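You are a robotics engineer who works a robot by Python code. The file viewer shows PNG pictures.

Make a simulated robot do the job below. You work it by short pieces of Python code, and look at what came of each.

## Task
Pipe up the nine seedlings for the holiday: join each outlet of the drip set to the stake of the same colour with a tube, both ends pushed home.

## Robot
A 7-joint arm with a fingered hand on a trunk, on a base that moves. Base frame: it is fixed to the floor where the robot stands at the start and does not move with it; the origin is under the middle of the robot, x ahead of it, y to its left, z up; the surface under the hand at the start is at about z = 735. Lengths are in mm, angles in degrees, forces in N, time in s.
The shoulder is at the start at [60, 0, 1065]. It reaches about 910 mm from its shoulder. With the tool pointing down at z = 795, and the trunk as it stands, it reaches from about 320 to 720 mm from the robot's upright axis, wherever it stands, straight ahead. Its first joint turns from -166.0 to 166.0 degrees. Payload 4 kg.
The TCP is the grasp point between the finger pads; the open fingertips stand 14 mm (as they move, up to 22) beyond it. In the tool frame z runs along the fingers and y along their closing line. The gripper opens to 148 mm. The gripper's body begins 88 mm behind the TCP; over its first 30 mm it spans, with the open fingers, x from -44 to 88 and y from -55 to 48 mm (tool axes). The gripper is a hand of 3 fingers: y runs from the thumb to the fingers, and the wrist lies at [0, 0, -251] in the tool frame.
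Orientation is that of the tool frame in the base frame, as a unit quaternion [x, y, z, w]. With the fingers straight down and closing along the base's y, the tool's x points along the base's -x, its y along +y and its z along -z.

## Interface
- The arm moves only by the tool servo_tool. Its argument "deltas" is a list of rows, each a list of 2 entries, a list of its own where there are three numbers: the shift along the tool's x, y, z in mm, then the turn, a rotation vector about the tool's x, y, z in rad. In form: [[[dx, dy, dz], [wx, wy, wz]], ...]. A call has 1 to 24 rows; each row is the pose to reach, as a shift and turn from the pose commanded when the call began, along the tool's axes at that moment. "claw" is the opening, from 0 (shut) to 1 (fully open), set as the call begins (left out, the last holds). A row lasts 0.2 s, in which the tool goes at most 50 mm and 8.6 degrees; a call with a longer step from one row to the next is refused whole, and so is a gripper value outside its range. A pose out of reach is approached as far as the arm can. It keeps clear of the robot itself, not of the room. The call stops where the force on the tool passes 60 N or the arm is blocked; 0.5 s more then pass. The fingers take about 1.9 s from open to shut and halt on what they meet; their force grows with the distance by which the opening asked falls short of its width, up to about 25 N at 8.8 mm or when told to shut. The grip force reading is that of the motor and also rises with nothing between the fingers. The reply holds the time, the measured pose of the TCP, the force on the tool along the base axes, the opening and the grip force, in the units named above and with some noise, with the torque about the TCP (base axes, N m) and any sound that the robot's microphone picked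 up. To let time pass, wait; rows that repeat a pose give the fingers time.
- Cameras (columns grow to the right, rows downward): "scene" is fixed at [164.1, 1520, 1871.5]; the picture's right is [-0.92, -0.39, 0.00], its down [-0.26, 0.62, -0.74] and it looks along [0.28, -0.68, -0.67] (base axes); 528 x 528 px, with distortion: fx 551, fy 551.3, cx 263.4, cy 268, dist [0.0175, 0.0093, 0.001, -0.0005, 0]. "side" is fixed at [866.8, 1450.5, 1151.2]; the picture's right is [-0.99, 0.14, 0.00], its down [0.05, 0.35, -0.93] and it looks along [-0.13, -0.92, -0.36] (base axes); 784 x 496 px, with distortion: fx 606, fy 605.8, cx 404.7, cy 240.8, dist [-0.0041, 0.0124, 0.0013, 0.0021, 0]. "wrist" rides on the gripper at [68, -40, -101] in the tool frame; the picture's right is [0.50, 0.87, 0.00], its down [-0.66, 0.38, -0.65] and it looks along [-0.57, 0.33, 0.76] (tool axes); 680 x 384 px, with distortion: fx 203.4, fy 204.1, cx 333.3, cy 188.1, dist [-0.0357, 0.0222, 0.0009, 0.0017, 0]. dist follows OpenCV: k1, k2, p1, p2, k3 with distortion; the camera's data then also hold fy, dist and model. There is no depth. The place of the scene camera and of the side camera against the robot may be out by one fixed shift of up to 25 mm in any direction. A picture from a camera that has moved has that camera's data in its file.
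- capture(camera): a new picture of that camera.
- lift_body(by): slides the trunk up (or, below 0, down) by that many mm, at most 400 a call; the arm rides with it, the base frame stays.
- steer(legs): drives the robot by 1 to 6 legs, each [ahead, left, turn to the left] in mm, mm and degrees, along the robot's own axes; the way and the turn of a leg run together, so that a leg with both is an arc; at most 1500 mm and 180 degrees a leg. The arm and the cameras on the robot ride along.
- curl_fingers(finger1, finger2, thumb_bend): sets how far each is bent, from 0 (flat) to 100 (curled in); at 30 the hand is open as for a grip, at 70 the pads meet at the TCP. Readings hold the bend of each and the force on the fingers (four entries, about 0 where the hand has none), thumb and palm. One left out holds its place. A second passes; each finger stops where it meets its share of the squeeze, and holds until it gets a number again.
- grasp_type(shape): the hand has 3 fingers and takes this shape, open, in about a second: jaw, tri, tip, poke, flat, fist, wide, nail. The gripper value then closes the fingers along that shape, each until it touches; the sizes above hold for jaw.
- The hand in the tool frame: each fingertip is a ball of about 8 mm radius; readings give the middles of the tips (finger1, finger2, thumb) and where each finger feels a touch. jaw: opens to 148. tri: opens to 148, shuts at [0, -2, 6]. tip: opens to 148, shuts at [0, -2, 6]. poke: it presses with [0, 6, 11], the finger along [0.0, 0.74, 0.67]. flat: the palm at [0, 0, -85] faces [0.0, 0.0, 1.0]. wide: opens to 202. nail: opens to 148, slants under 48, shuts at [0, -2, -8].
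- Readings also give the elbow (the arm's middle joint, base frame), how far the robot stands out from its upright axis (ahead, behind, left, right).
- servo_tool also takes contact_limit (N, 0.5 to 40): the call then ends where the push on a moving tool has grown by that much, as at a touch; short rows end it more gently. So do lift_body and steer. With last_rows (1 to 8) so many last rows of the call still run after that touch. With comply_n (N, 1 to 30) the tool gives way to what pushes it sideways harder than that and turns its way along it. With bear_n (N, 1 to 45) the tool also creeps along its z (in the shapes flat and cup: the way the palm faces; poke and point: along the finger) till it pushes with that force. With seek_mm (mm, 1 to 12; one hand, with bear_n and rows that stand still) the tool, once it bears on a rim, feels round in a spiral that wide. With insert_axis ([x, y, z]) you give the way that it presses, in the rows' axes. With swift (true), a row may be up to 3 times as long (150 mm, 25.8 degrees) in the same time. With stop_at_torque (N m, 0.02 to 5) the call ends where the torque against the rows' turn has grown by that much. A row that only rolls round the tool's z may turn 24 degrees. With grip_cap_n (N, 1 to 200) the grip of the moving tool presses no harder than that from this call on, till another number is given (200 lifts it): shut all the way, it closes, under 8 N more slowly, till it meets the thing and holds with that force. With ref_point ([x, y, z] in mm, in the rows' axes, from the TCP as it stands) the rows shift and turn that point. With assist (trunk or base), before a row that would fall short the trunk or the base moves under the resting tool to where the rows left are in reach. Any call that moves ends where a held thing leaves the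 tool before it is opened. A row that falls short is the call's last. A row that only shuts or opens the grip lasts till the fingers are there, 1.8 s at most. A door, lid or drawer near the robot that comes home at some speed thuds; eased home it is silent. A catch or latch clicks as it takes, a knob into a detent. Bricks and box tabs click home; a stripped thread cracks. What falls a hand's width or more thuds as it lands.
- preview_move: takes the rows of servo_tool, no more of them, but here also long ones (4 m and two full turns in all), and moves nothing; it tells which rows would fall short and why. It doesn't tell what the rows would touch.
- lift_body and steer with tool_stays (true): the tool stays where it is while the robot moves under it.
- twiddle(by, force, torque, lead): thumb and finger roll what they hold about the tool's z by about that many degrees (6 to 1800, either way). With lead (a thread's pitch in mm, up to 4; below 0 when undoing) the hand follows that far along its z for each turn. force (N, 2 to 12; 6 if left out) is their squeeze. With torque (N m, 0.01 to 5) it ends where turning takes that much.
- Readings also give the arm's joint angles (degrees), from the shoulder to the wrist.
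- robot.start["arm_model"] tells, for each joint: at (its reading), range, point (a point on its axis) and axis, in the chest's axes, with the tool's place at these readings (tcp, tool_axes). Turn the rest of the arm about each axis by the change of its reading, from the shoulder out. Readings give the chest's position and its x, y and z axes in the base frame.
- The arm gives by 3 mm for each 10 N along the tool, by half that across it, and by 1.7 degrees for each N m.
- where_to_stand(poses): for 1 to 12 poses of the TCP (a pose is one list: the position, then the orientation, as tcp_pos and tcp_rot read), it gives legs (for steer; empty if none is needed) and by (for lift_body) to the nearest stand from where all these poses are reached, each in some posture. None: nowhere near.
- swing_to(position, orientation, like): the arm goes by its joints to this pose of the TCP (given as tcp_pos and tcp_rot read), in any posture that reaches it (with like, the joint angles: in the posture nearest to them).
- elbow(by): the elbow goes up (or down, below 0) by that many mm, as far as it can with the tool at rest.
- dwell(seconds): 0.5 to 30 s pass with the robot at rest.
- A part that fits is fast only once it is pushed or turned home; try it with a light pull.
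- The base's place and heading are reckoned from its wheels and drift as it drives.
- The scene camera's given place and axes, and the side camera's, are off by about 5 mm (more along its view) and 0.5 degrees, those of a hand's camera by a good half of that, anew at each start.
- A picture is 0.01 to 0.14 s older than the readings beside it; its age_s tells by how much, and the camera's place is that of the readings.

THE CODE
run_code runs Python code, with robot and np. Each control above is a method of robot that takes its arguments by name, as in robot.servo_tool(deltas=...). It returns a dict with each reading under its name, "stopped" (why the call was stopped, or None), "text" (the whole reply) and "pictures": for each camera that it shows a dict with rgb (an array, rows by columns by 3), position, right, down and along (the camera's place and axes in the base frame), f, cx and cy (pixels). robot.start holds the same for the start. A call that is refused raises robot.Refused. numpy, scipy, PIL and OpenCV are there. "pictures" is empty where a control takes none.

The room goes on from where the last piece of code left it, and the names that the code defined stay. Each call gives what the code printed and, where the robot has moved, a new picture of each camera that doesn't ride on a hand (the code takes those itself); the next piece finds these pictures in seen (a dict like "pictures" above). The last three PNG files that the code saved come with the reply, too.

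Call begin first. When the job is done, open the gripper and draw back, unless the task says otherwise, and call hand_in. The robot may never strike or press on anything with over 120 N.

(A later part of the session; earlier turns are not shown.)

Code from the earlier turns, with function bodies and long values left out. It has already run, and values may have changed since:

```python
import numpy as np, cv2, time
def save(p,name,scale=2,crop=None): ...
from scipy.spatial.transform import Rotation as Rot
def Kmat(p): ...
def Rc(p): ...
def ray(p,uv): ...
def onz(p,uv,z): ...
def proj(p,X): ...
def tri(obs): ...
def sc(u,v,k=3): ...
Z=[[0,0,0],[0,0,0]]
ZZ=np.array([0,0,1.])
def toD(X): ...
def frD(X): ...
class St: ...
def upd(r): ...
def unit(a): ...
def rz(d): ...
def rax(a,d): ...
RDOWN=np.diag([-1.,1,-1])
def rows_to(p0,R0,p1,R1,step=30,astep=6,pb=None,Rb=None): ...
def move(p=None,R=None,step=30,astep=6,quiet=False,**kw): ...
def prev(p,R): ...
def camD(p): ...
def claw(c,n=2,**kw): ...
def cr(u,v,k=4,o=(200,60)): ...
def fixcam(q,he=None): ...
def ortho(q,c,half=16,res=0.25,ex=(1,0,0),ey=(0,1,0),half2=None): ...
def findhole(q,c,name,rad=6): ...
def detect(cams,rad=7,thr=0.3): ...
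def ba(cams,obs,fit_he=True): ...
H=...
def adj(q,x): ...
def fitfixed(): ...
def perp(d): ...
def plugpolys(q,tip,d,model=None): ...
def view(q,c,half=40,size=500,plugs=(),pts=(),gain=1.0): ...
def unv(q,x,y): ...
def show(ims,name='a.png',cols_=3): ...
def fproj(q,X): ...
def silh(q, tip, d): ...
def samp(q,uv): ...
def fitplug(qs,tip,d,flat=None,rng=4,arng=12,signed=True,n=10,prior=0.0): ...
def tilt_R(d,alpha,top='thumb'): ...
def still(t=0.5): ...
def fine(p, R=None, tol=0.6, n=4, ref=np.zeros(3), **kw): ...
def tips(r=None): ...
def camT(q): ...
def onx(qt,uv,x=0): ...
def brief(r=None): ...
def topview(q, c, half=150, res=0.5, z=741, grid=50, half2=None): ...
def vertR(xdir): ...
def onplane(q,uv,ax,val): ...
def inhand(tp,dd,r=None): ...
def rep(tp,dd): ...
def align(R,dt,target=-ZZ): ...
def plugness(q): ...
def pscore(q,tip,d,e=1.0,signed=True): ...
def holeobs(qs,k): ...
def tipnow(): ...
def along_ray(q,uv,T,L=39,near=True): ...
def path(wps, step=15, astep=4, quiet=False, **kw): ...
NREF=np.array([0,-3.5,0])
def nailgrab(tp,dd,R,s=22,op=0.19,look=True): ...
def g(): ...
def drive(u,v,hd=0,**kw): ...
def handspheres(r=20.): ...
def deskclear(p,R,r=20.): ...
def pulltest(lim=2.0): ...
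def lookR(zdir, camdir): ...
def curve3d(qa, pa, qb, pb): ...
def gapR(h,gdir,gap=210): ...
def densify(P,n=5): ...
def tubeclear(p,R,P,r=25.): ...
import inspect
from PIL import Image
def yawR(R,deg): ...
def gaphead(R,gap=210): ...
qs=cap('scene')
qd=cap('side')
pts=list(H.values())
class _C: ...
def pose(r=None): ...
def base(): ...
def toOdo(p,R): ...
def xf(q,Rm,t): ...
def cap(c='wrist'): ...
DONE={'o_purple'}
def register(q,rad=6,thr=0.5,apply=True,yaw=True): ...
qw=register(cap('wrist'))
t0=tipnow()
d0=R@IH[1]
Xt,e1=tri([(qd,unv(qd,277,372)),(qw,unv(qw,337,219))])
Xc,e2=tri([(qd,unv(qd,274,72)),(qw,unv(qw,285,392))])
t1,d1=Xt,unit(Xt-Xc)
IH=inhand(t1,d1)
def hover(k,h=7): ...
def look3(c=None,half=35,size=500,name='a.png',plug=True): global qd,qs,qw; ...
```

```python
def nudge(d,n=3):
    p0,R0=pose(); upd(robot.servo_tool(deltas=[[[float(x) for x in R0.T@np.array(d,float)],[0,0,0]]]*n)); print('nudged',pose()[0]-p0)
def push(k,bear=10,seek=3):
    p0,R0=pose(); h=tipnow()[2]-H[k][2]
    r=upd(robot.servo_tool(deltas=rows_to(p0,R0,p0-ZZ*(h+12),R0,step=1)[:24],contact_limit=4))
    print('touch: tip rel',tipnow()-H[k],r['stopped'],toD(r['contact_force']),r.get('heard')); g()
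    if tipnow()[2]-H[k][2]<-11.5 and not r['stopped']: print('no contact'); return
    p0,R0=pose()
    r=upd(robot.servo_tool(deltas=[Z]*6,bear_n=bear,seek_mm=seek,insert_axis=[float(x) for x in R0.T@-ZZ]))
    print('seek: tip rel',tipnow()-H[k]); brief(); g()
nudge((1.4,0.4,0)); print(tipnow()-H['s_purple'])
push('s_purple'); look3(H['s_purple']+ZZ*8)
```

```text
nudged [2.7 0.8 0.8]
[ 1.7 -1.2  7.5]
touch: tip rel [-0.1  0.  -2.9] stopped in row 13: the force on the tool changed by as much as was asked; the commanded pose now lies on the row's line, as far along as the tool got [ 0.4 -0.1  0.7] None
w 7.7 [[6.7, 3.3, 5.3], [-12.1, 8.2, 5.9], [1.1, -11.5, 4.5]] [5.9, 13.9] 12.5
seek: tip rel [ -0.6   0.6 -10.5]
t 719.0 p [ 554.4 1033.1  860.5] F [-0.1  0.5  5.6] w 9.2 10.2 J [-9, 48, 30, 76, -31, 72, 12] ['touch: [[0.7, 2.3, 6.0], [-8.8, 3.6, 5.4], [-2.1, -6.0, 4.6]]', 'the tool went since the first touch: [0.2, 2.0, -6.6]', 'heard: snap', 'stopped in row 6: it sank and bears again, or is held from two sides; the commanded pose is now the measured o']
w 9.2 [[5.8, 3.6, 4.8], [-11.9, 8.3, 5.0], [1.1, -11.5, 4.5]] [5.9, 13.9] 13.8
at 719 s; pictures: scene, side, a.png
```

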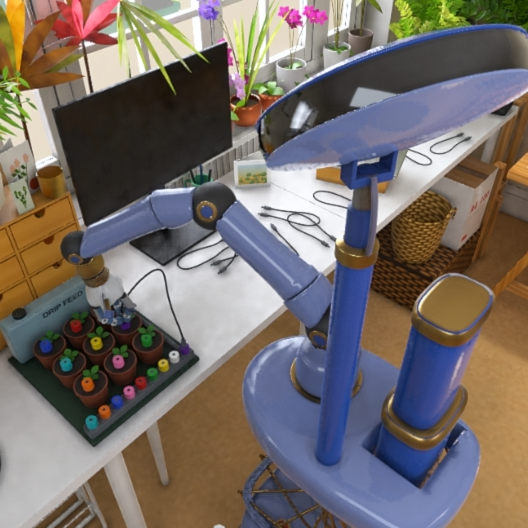

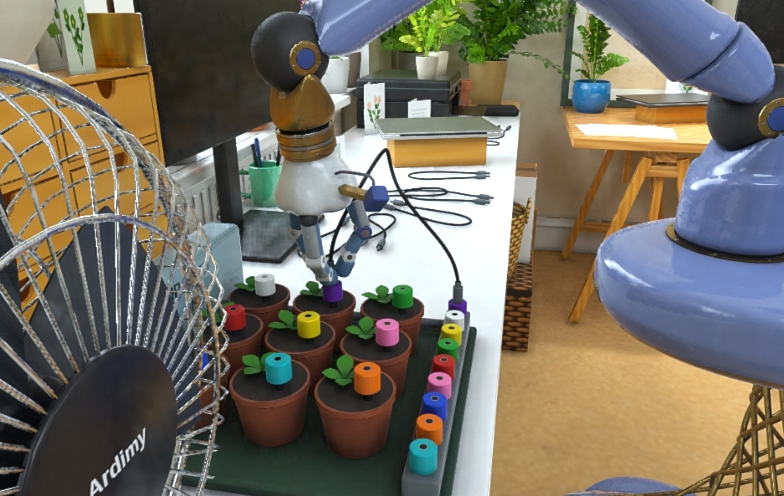

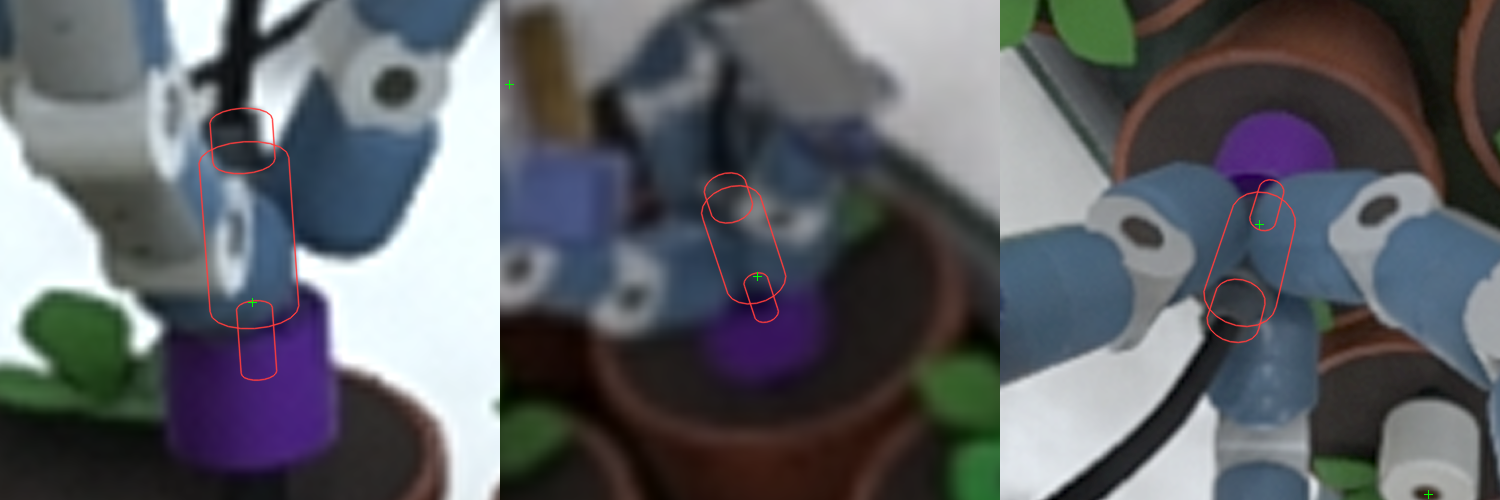

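```python
ok=pulltest(); print(ok)
if ok:
    claw(0.18,n=3,grip_cap_n=200)
    p,R=pose(); move(p+ZZ*40,R,step=8)
    claw(0.4); p,R=pose(); move(p+np.array([-10,25,110]),R,step=15)
    DONE.add('s_purple')
look3(H['s_purple']+ZZ*15,plug=False)
Image.fromarray(qw['rgb']).save('a_wrist.png')
```

```text
pull [(860.6, 1.5), (860.9, -1.6), (861.0, -2.4)] None
True
err 1.1 0.0 t 724.6 p [ 555.2 1033.2  900.1] F [0.3 0.2 0.3] w 26.6 0.0 J [-9, 46, 30, 73, -29, 77, 10] []
err 1.7 0.0 t 727.8 p [ 544.8 1057.4 1011.5] F [ 0.  -0.7  0.1] w 58.8 0.0 J [-13, 41, 31, 60, -26, 93, 8] []
at 728 s; pictures: scene, side, a.png, a_wrist.png
```

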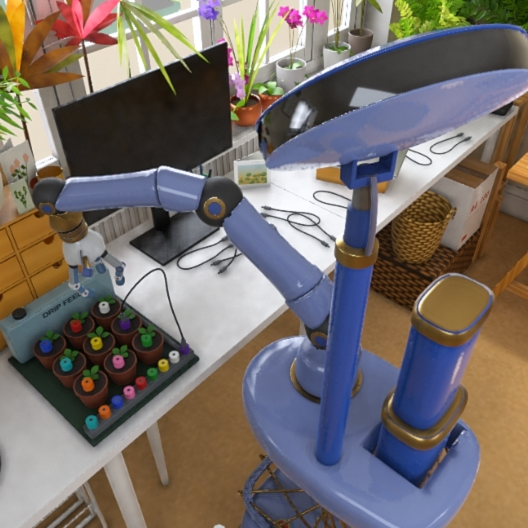

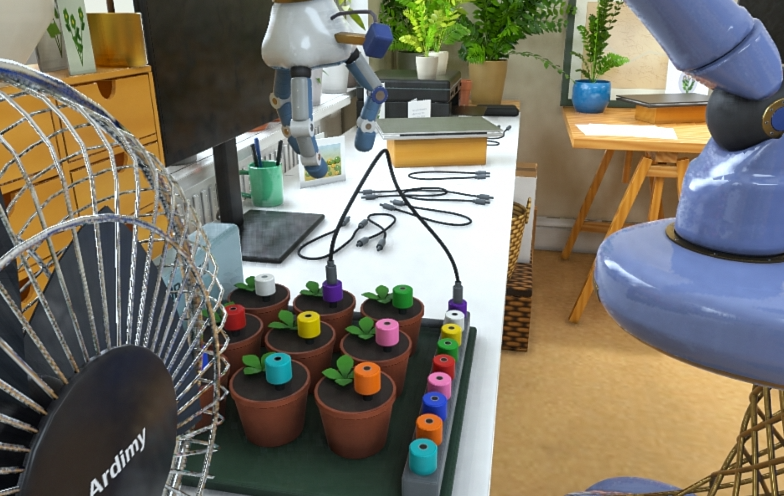

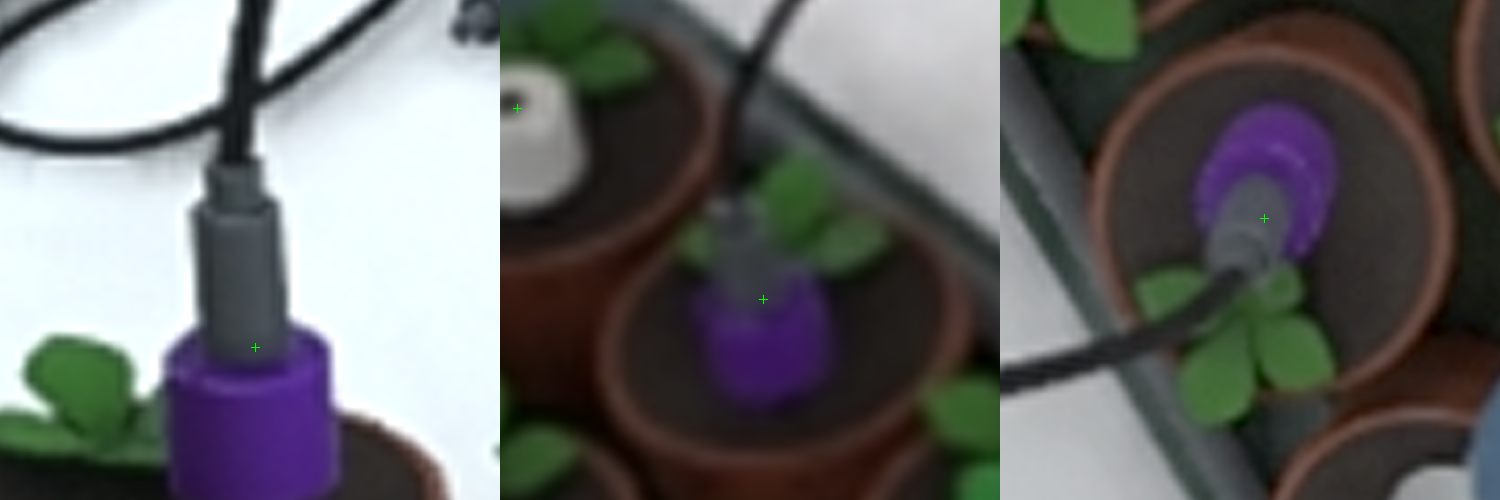

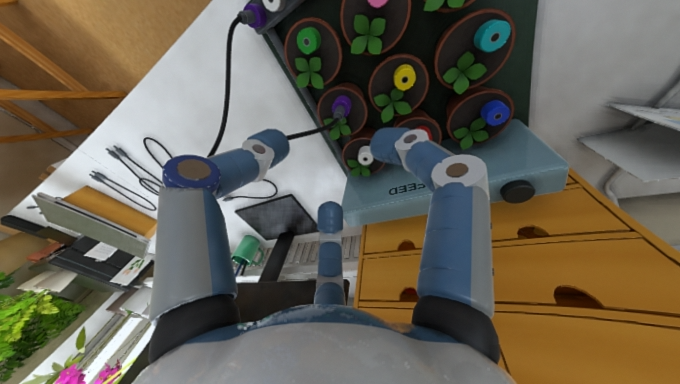

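```python
p,R=pose()
print(RDOWN)
Rv=lookR((0,0,-1),(-1,0,0))
path([((500,1000,1070),None),((450,800,1060),Rv)],step=30)
drive(-30,700)
claw(1.0)
Rl=lookR(unit((-0.5,0,-0.85)),(-1,0,0))
prev((450,640,930),Rl)
```

```text
[[-1.  0.  0.]
 [ 0.  1.  0.]
 [ 0.  0. -1.]]
t 731.3 p [ 449.1  800.  1060.4] F [-0.7 -0.4  0.1] w 58.8 0.0 J [32, 5, 29, 102, -2, 74, -62] []
base [-33.3 704.2   0.4] t 733.1 p [ 408.3  675.  1059.2] F [-0.7  0.4  0.3] w 58.8 0.0 J [32, 5, 29, 101, -2, 74, -62] []
every row is in reach
fingertips at the last pose, as now bent (base frame): [[619.0, 545.0, 945.0], [697.0, 444.0, 883.0], [574.0, 410.0, 945.0]]
at 735 s; pictures: scene, side
```

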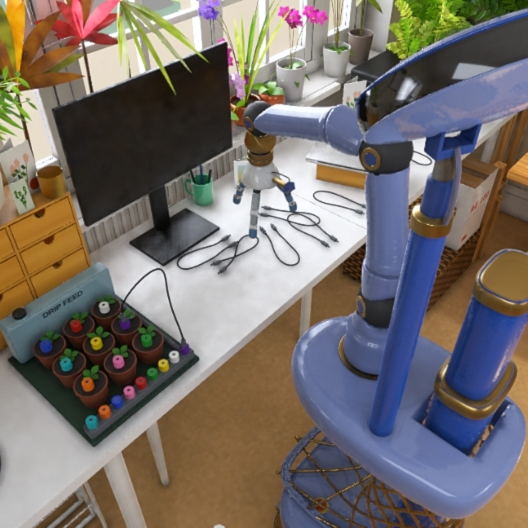

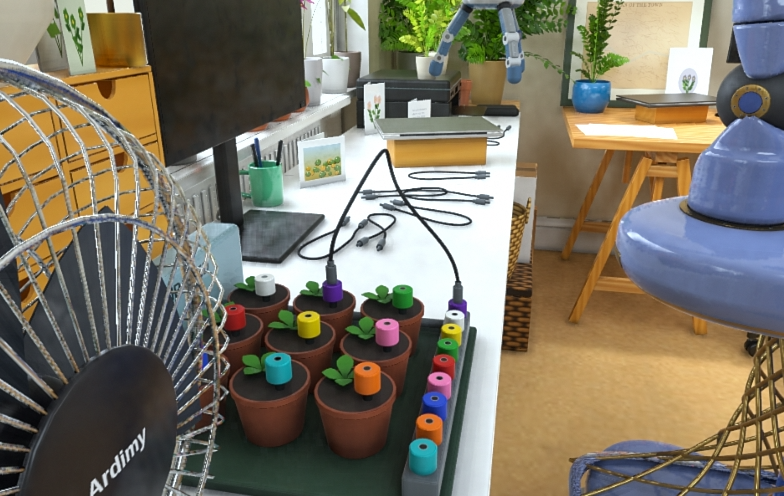

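```python
Rl=lookR(unit((-0.25,0,-0.97)),(-1,0,0))
move((490,560,880),Rl,step=25); still()
qw=cap('wrist'); qs=cap('scene'); qd=cap('side')
Image.fromarray(qw['rgb']).save('a_wrist.png')
Image.fromarray(topview(qw,(540,540),half=330,res=0.55,half2=230)).save('a.png')
Image.fromarray(topview(qs,(540,400),half=500,res=0.8,half2=250)).save('b.png')
```

```text
err 2.2 0.4 t 737.1 p [490.1 561.9 878.9] F [-0.6  0.3  0.4] w 147.6 0.0 J [28, 43, 20, 80, -17, 75, -64] []
at 738 s; pictures: scene, side, a_wrist.png, a.png, b.png
```

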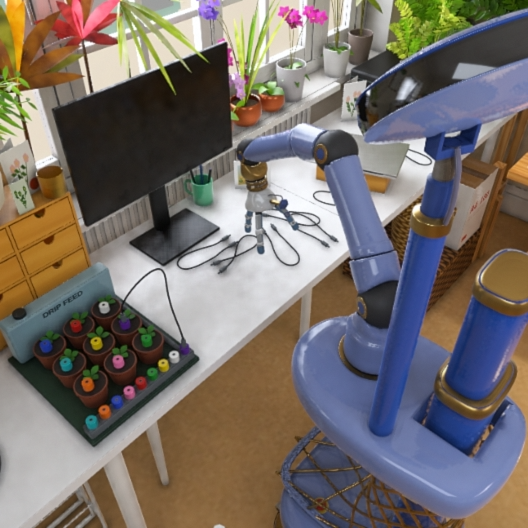

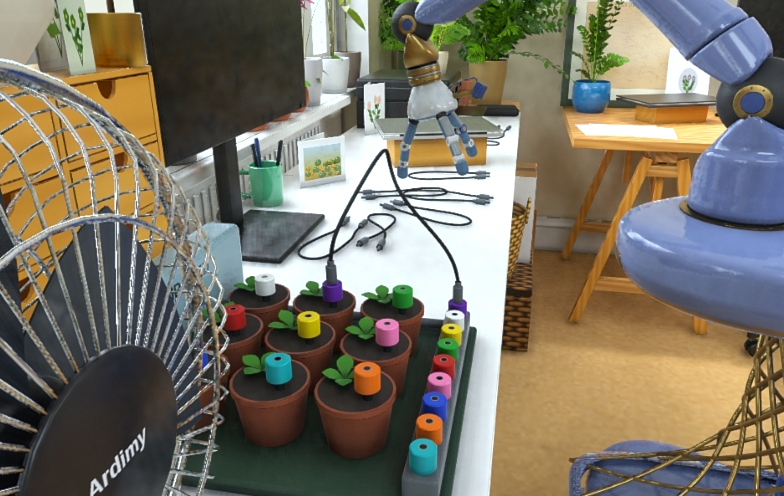

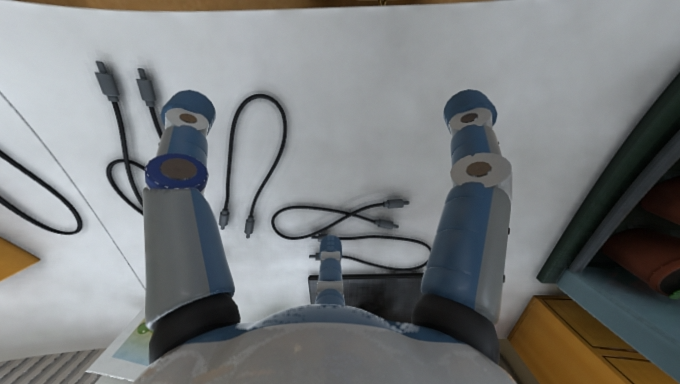

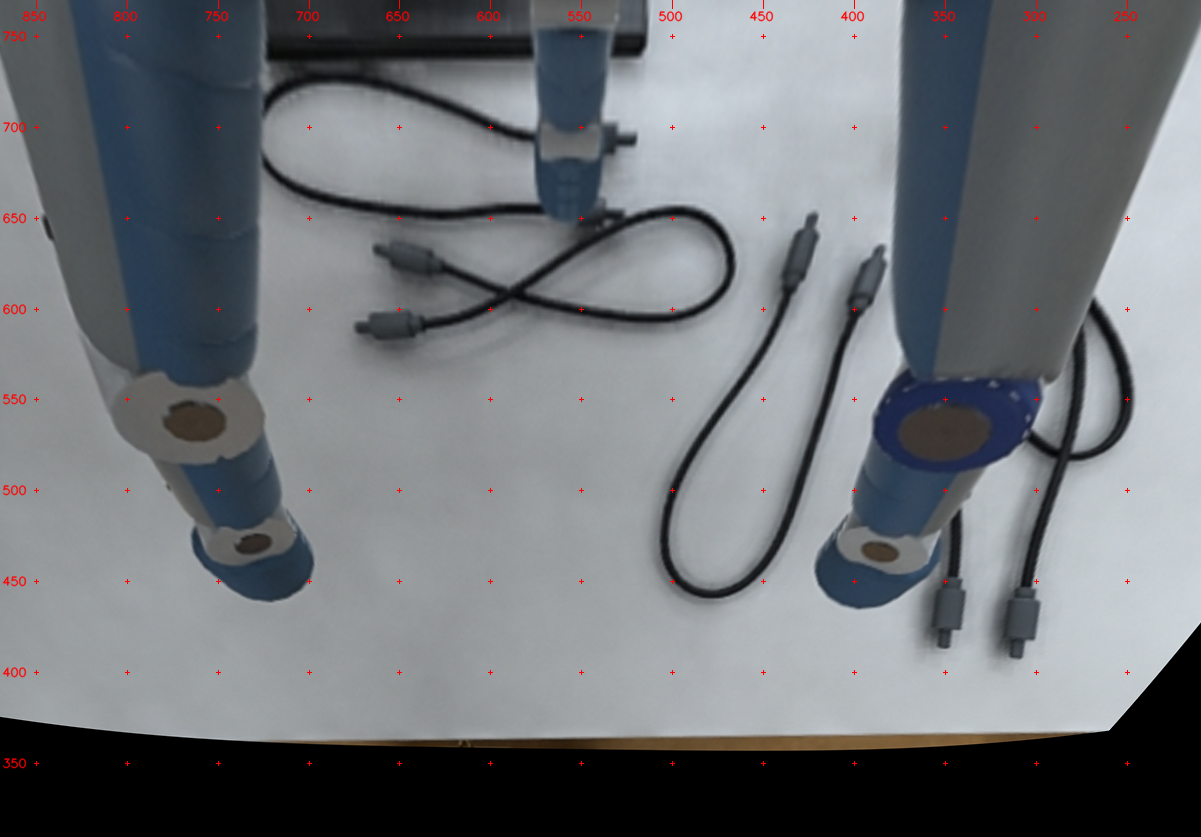

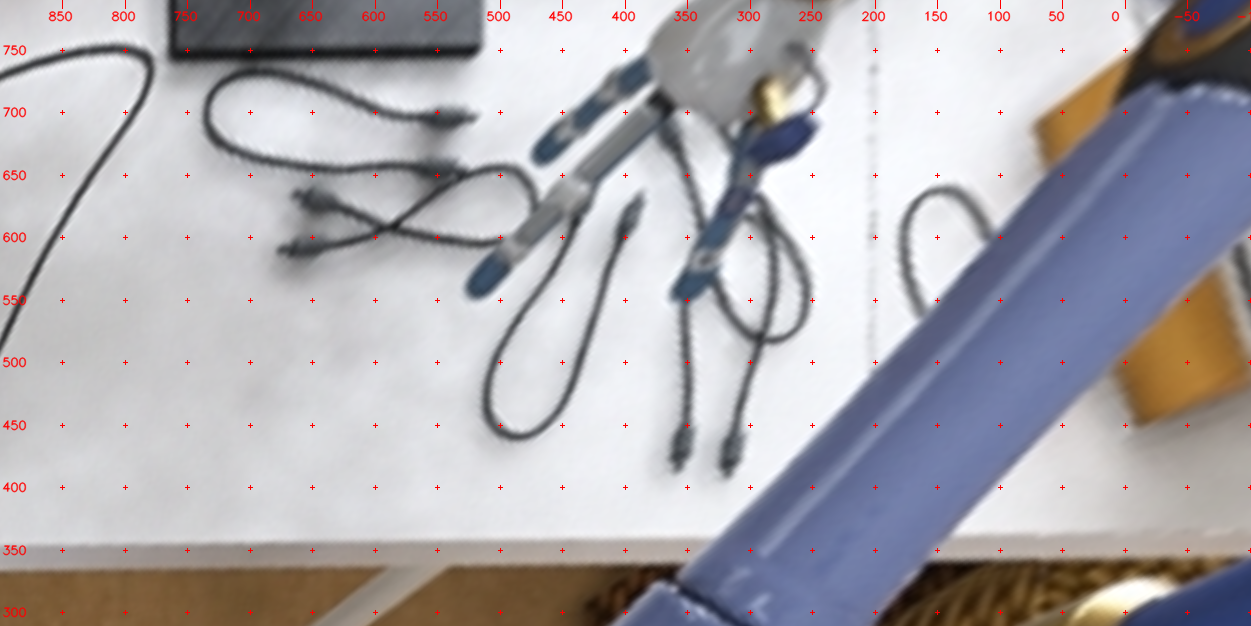

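```python
print(NREF)
def measure_flat(tp,dd,R,hs=(90,45),op=0.45):
    tp=np.array([tp[0],tp[1],742.]); dd=unit([dd[0],dd[1],0]); claw(op,n=1)
    Q=[]
    for i,h in enumerate(hs):
        c=tp-dd*22+ZZ*h
        if not move(c,R,step=25,quiet=True): return None
        still(); q=cap('wrist'); Q.append(q)
        tp,dd,s_=fitplug([q],tp,dd,flat=742,rng=8 if i==0 else 3,arng=15 if i==0 else 6); print(tp,dd.round(3).tolist(),round(s_,2))
    show([view(q,tp-dd*19,45,450,plugs=[(tp,dd)]) for q in Q]+[cv2.resize(topview(Q[-1],tp-dd*19,half=70,res=0.31),(450,450))],'a.png')
    return tp,dd
R=vertR((0,1,0))
tp,dd=measure_flat((591,673),(0,1),R)
```

```text
[ 0.  -3.5  0. ]
[589.3 677.8 742. ] [-0.003, 1.0, 0.0] 3.54
[591.  677.9 742. ] [-0.006, 1.0, 0.0] 3.4
at 744 s; pictures: scene, side, a.png
```

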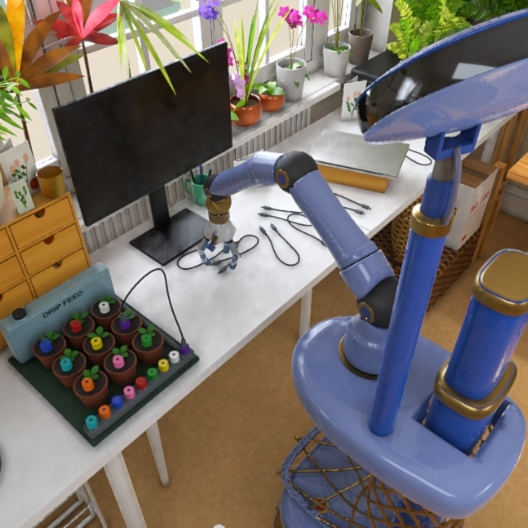

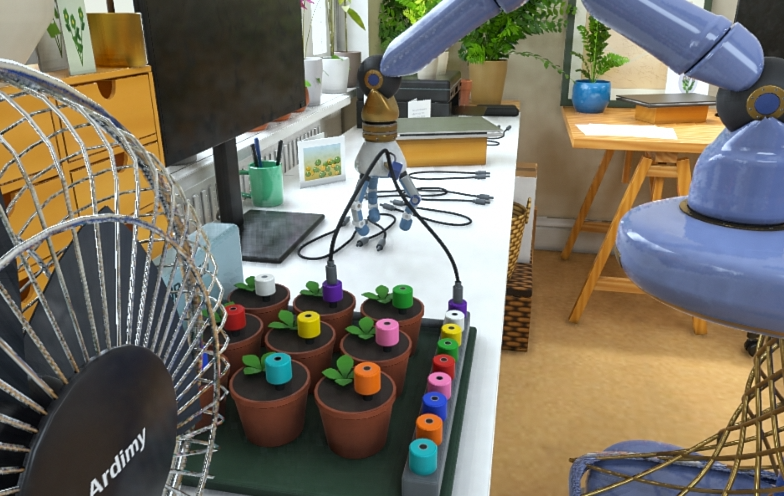

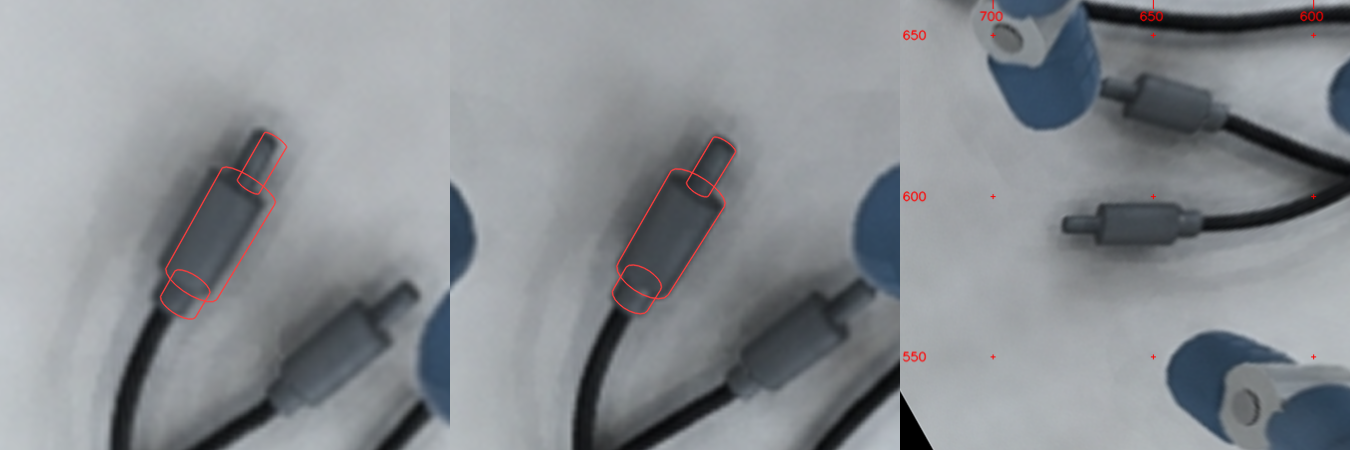

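```python
qa=cap('wrist')
p,R0=pose(); move(p+np.array([-50,-20,25]),R0,quiet=True); still(); qb=cap('wrist'); qd=cap('side')
t1,d1,s_=fitplug([qa,qb,qd],tp,dd,rng=3,arng=10); print(t1,d1.round(3).tolist(),s_)
show([view(q,t1-d1*19,45,450,plugs=[(t1,d1)]) for q in (qa,qb,qd)],'a.png')
```

```text
[592.5 676.2 735.9] [0.029, 0.991, -0.131] 3.290657972103983
at 746 s; pictures: scene, side, a.png
```

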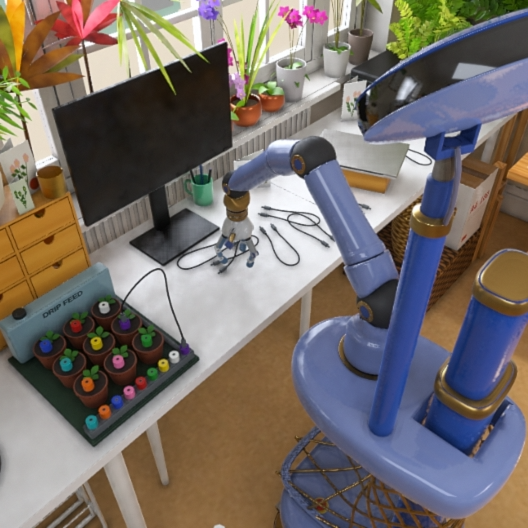

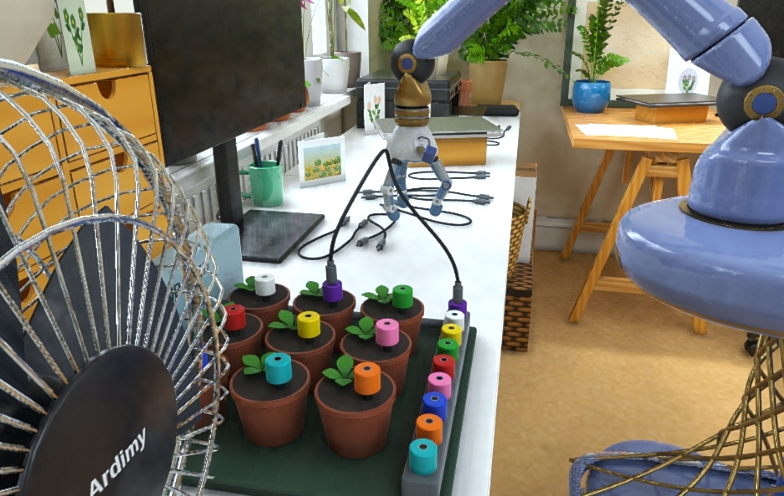

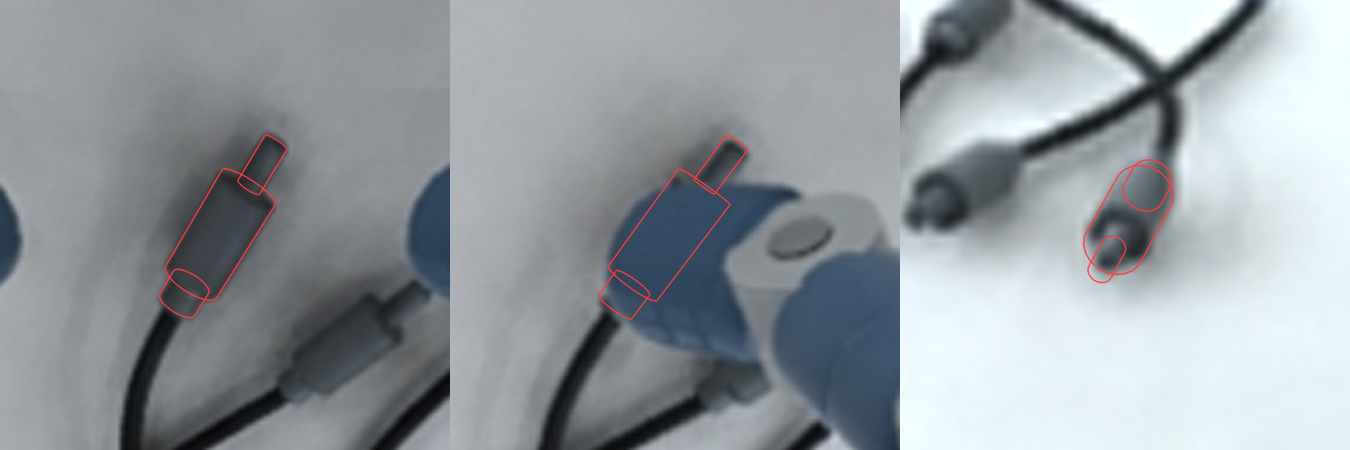

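```python
tp=np.array([591.4,677.5,742.])
ok=nailgrab(tp,dd,R); print(ok)
def lookw(c=None,half=60):
    global qw,qd,qs
    qw=cap('wrist'); qd=cap('side'); qs=cap('scene'); c=pose()[0] if c is None else c
    show([view(qw,c,half,450),view(qd,c,half*2,450),view(qs,c,half*3,450)],'a.png')
lookw()
```

```text
touch z 736.2 [None, None, [-0.7, -22.6, 0.1]]
w 14.1 [[9.9, 6.7, -10.5], [-10.4, 8.2, -9.1], [0.0, -16.6, -8.1]] [2.3, 4.7, 0.1, 0.1, 5.4, 0.0] [[8.9, 2.6, -7.4], [-7.8, 2.5, -8.1], [-0.5, -10.4, -8.4]]
True
at 759 s; pictures: scene, side, a.png
```

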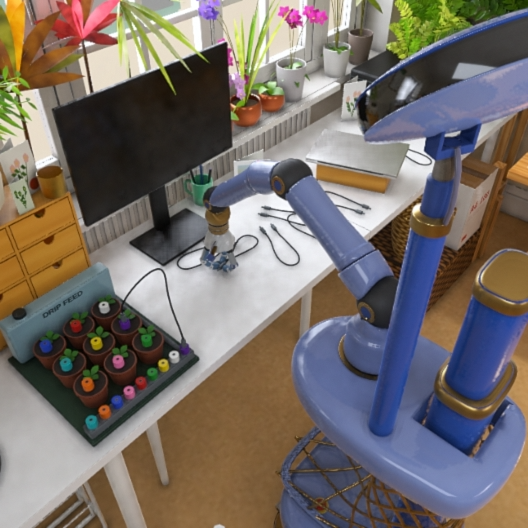

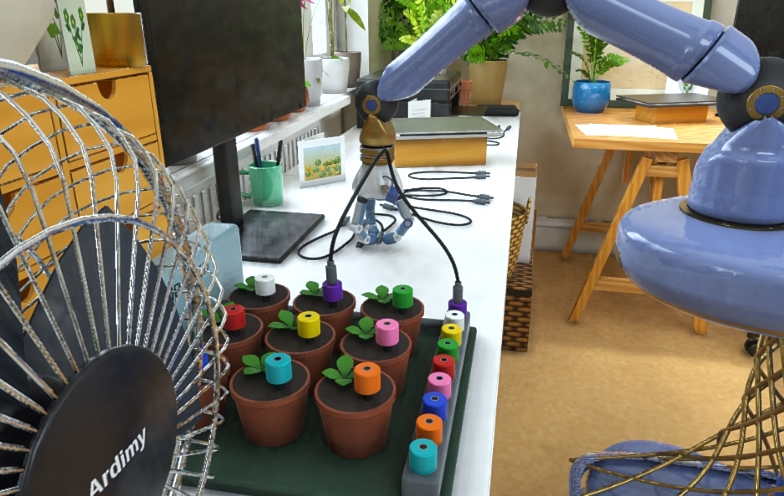

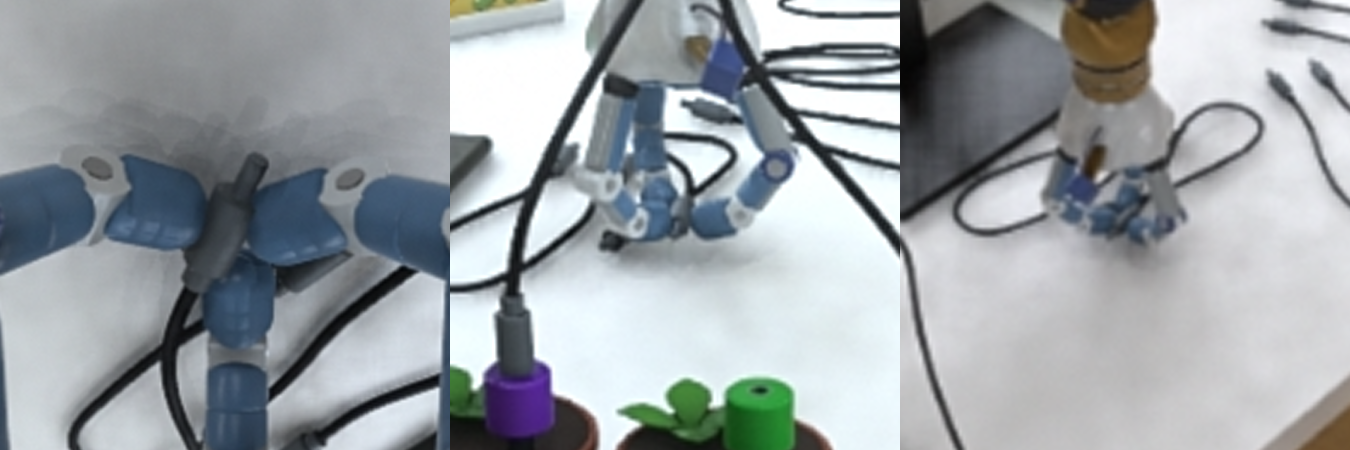

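```python
p,R=pose()
path([((540,680,748),vertR((-0.6,0.8,0))),((440,690,746),vertR((-1,0.0,0)))],step=12,astep=5); g()
qw=cap('wrist'); qd=cap('side'); qs=cap('scene')
show([topview(qw,(520,640),half=200,res=0.6),topview(qs,(520,640),half=200,res=0.6)],'a.png')
```

```text
t 763.2 p [440.9 691.1 745.4] F [ 0.1 -1.8  0.2] w 13.6 6.1 J [23, 41, 25, 115, -34, 30, -63] ['touch: [[7.9, 0.6, -7.0], [-7.6, 4.0, -8.7], [-0.2, -11.0, -8.7]]']
w 13.6 [[9.9, 6.7, -10.5], [-10.5, 8.0, -8.6], [0.0, -16.6, -8.1]] [3.2, 5.5] 6.9
at 764 s; pictures: scene, side, a.png
```

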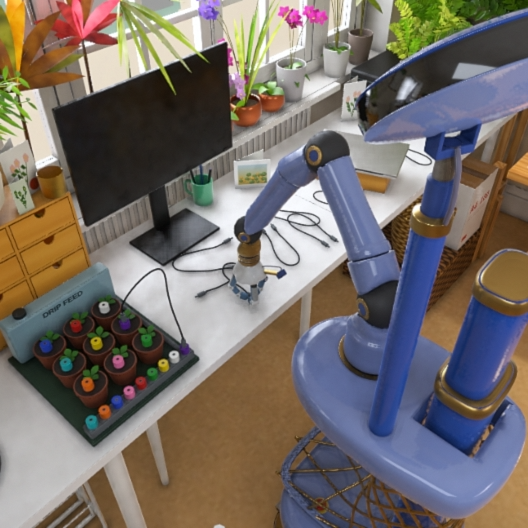

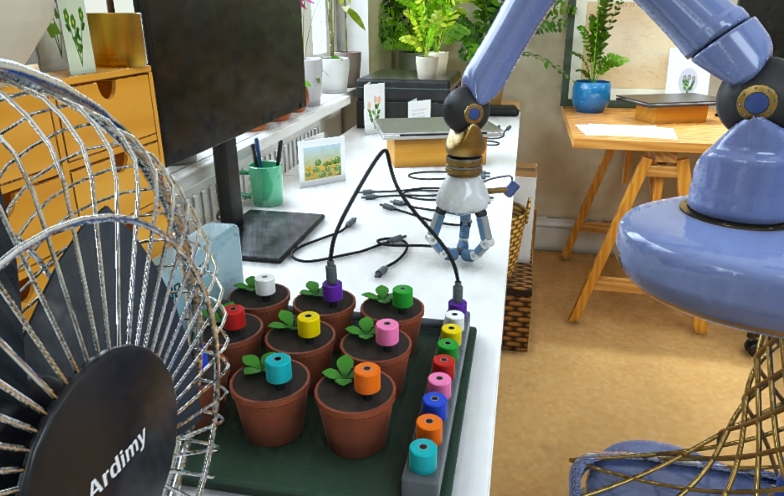

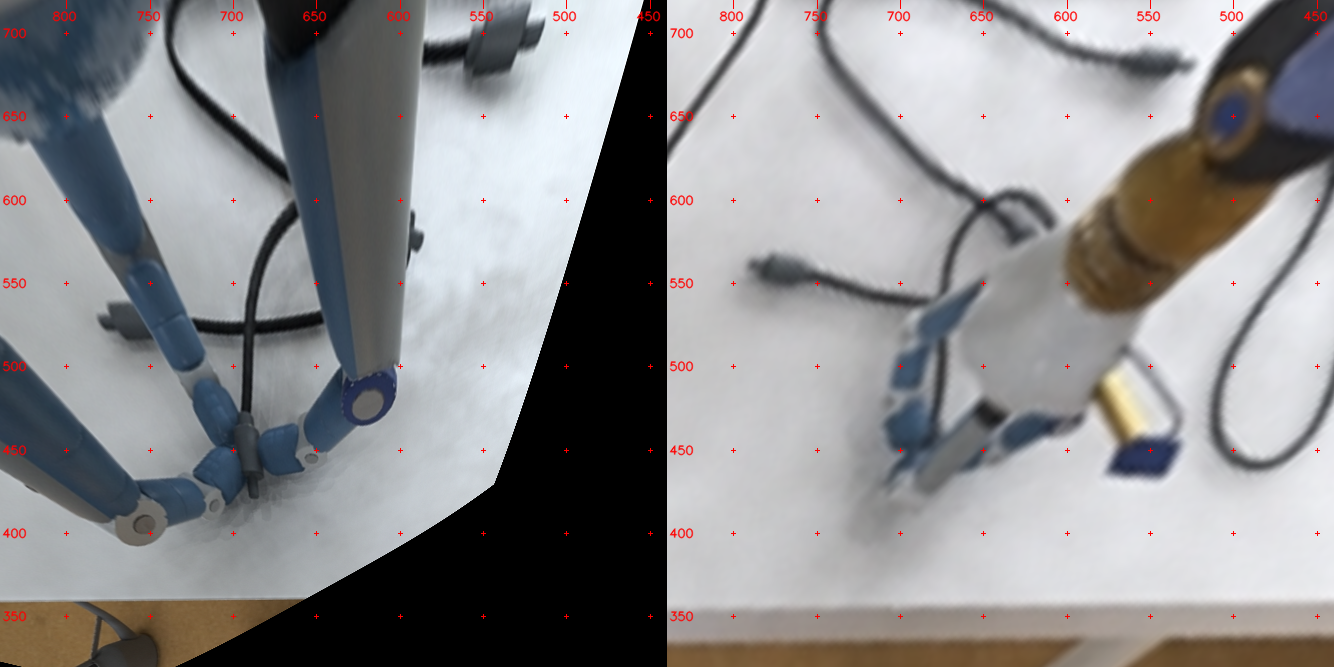

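```python
p,R=pose()
path([((455,675,790),None),((460,650,835),None)],step=10); g()
qw=cap('wrist'); qd=cap('side'); qs=cap('scene')
show([view(qw,(540,660,760),170,600),view(qd,(520,660,780),170,600),view(qs,(520,660,780),200,600)],'a.png')
```

```text
t 770.4 p [460.4 650.3 835.2] F [ 0.8 -1.   0.4] w 13.7 6.3 J [34, 33, 33, 110, -26, 45, -76] ['touch: [[7.6, 1.0, -6.8], [-6.7, 3.2, -8.8], [0.2, -10.8, -8.7]]']
w 13.7 [[8.7, 7.0, -10.1], [-10.5, 8.0, -8.6], [0.0, -16.6, -8.1]] [3.3, 5.0] 7.1
at 772 s; pictures: scene, side, a.png
```

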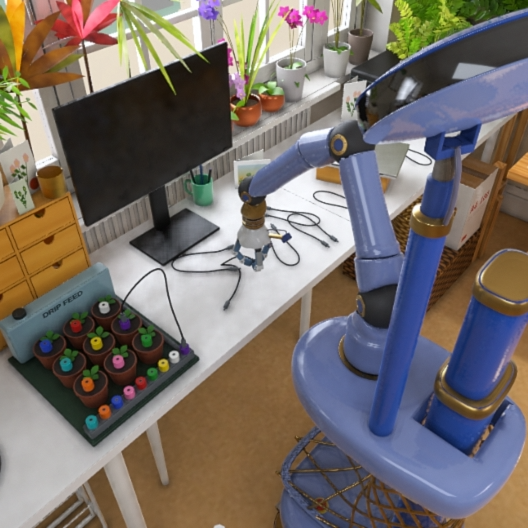

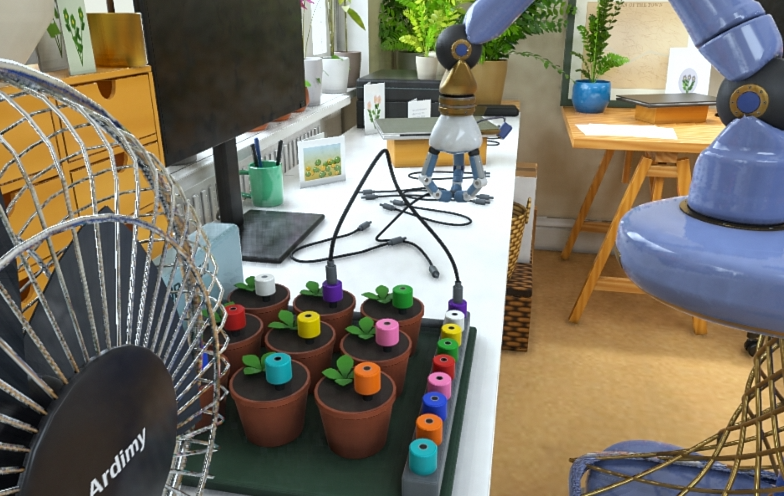

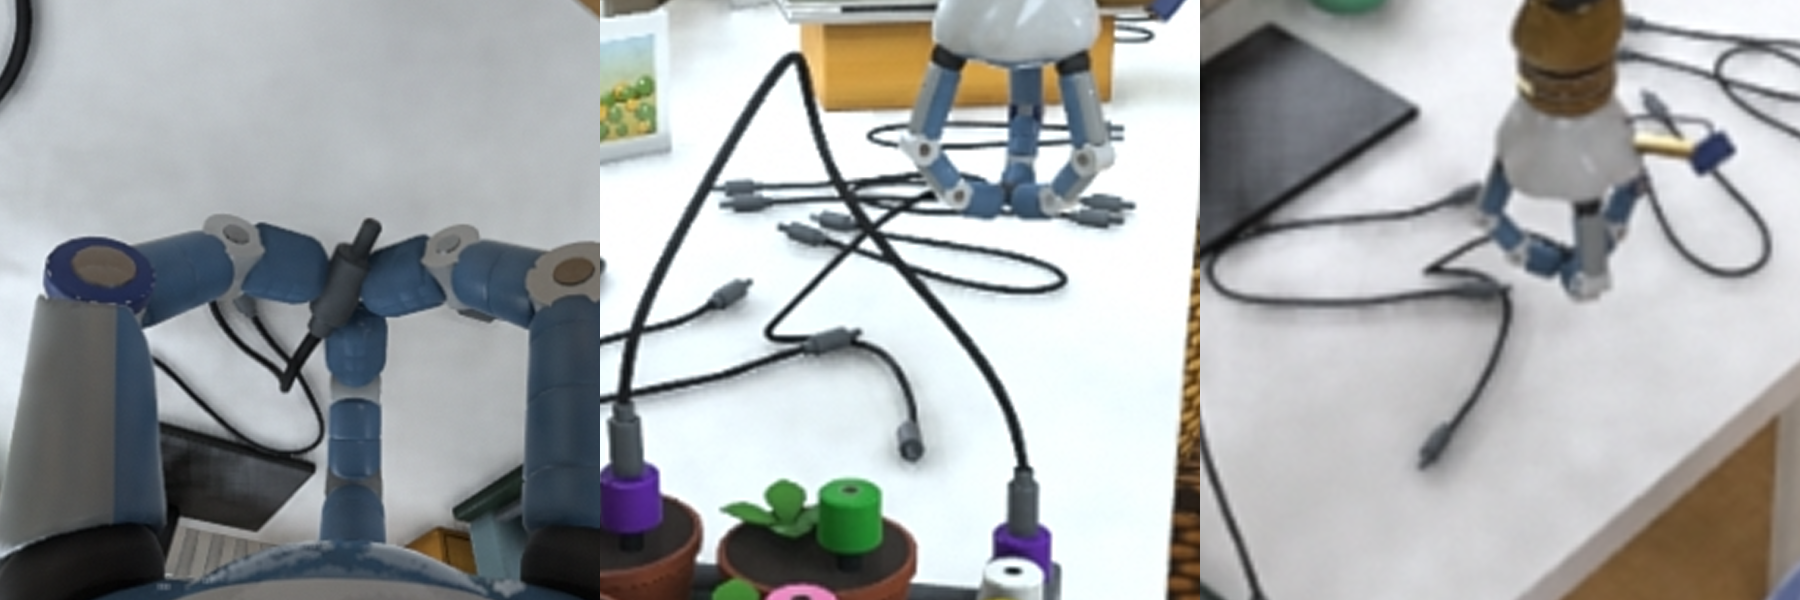

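```python
path([((430,600,810),None),((380,590,765),None)],step=10); g()
def tops(c,half=200,res=0.6,name='a.png'):
    global qw,qd,qs
    qw=cap('wrist'); qd=cap('side'); qs=cap('scene'); n=int(2*half/res)+1
    show([cv2.resize(topview(qw,c,half=half,res=res),(n,n)),cv2.resize(topview(qs,c,half=half,res=res),(n,n)),view(qd,(c[0],c[1],750),half,n)],name)
tops((500,640),200,0.65)
```

```text
t 778.3 p [378.7 588.8 764.9] F [-0.2  0.3  0.1] w 12.7 5.8 J [41, 34, 26, 125, -32, 28, -79] ['touch: [[8.3, 1.1, -7.6], [-6.9, 3.2, -8.5], [0.0, -9.9, -7.5]]']
w 12.7 [[9.3, 7.0, -9.8], [-10.5, 8.0, -8.6], [0.0, -16.6, -8.1]] [3.2, 5.2] 7.1
at 780 s; pictures: scene, side, a.png
```

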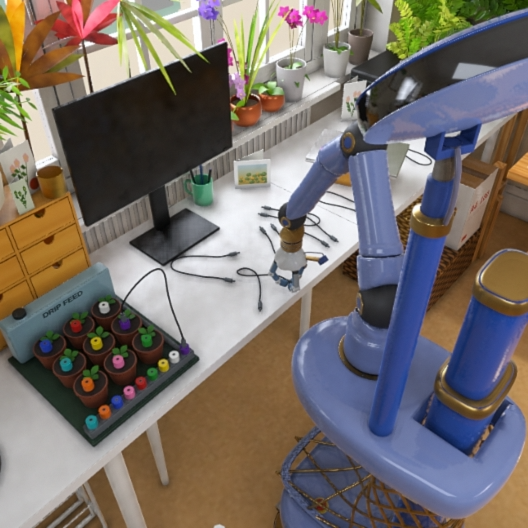

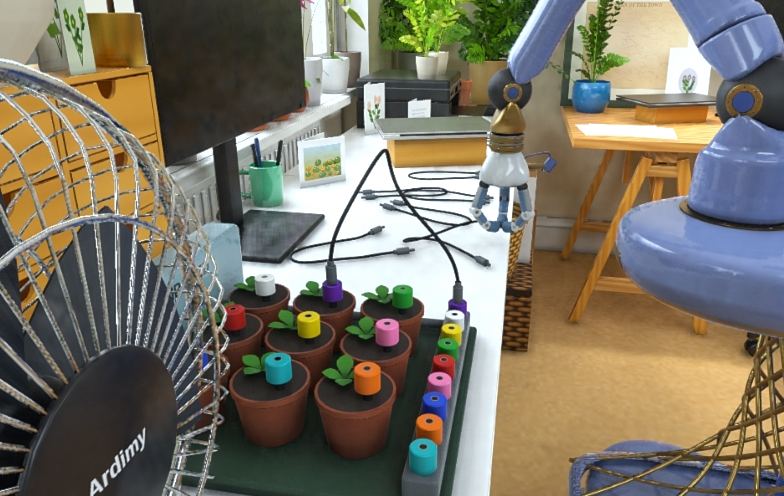

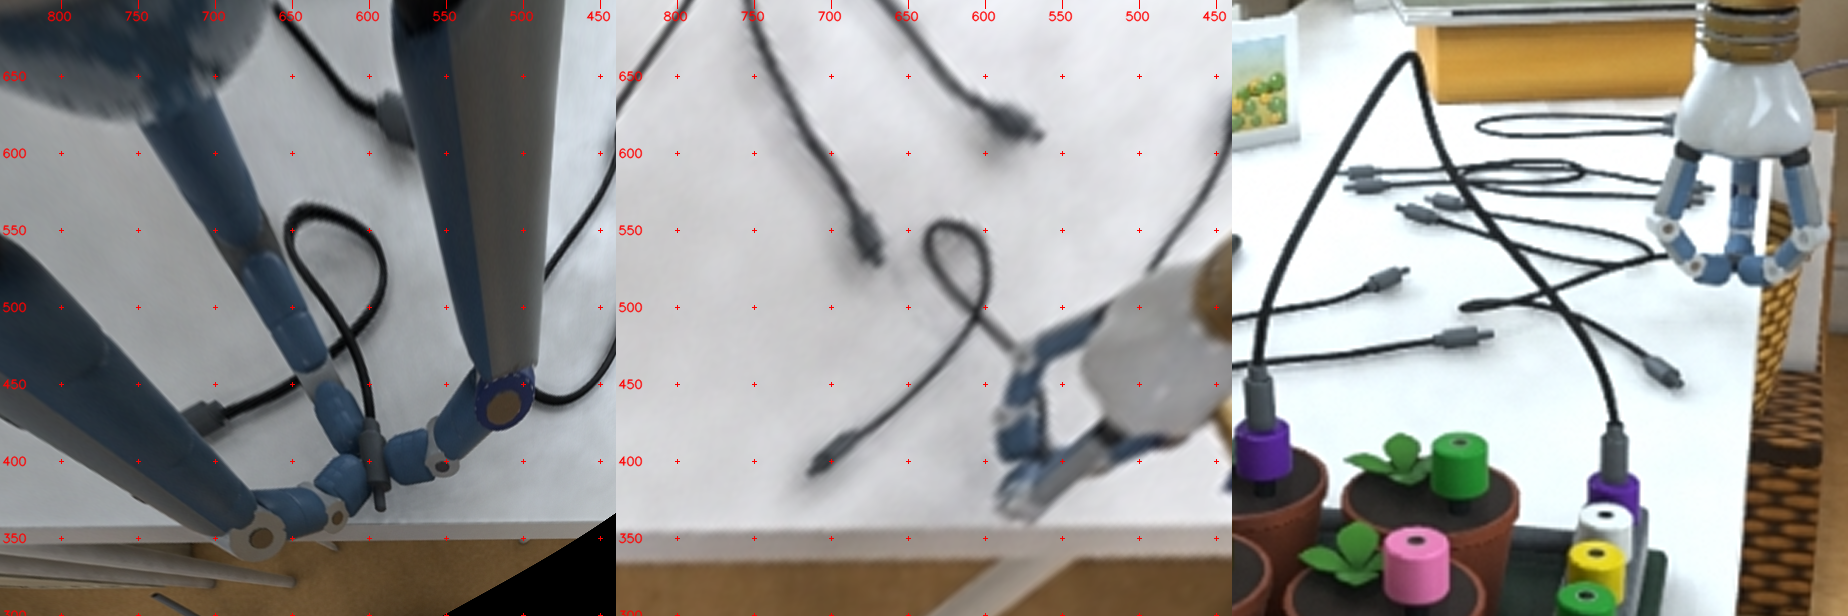

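```python
X,e=tri([(qd,np.array([387.,150])),(qs,np.array([160.,269]))]); print('purple apex',X,e)
path([((400,620,810),vertR((-0.9,0.4,0))),((470,740,830),vertR((-0.2,1,0))),((560,780,830),vertR((0.2,1,0)))],step=12,astep=5); g()
tops((520,700),200,0.65)
```

```text
purple apex [510.2 927.5 976.8] [array([1.7, 1.8]), array([-0.7, -1.1])]
t 789.0 p [560.5 779.9 831. ] F [-0.1 -0.   0.5] w 12.5 6.2 J [-2, 44, 9, 84, -8, 53, 24] ['touch: [[8.9, 1.1, -7.8], [-7.1, 2.7, -8.7], [0.7, -10.2, -7.0]]']
w 12.5 [[9.3, 7.0, -9.8], [-10.5, 8.0, -8.6], [0.0, -16.6, -8.1]] [3.2, 5.5] 7.6
at 789 s; pictures: scene, side, a.png
```

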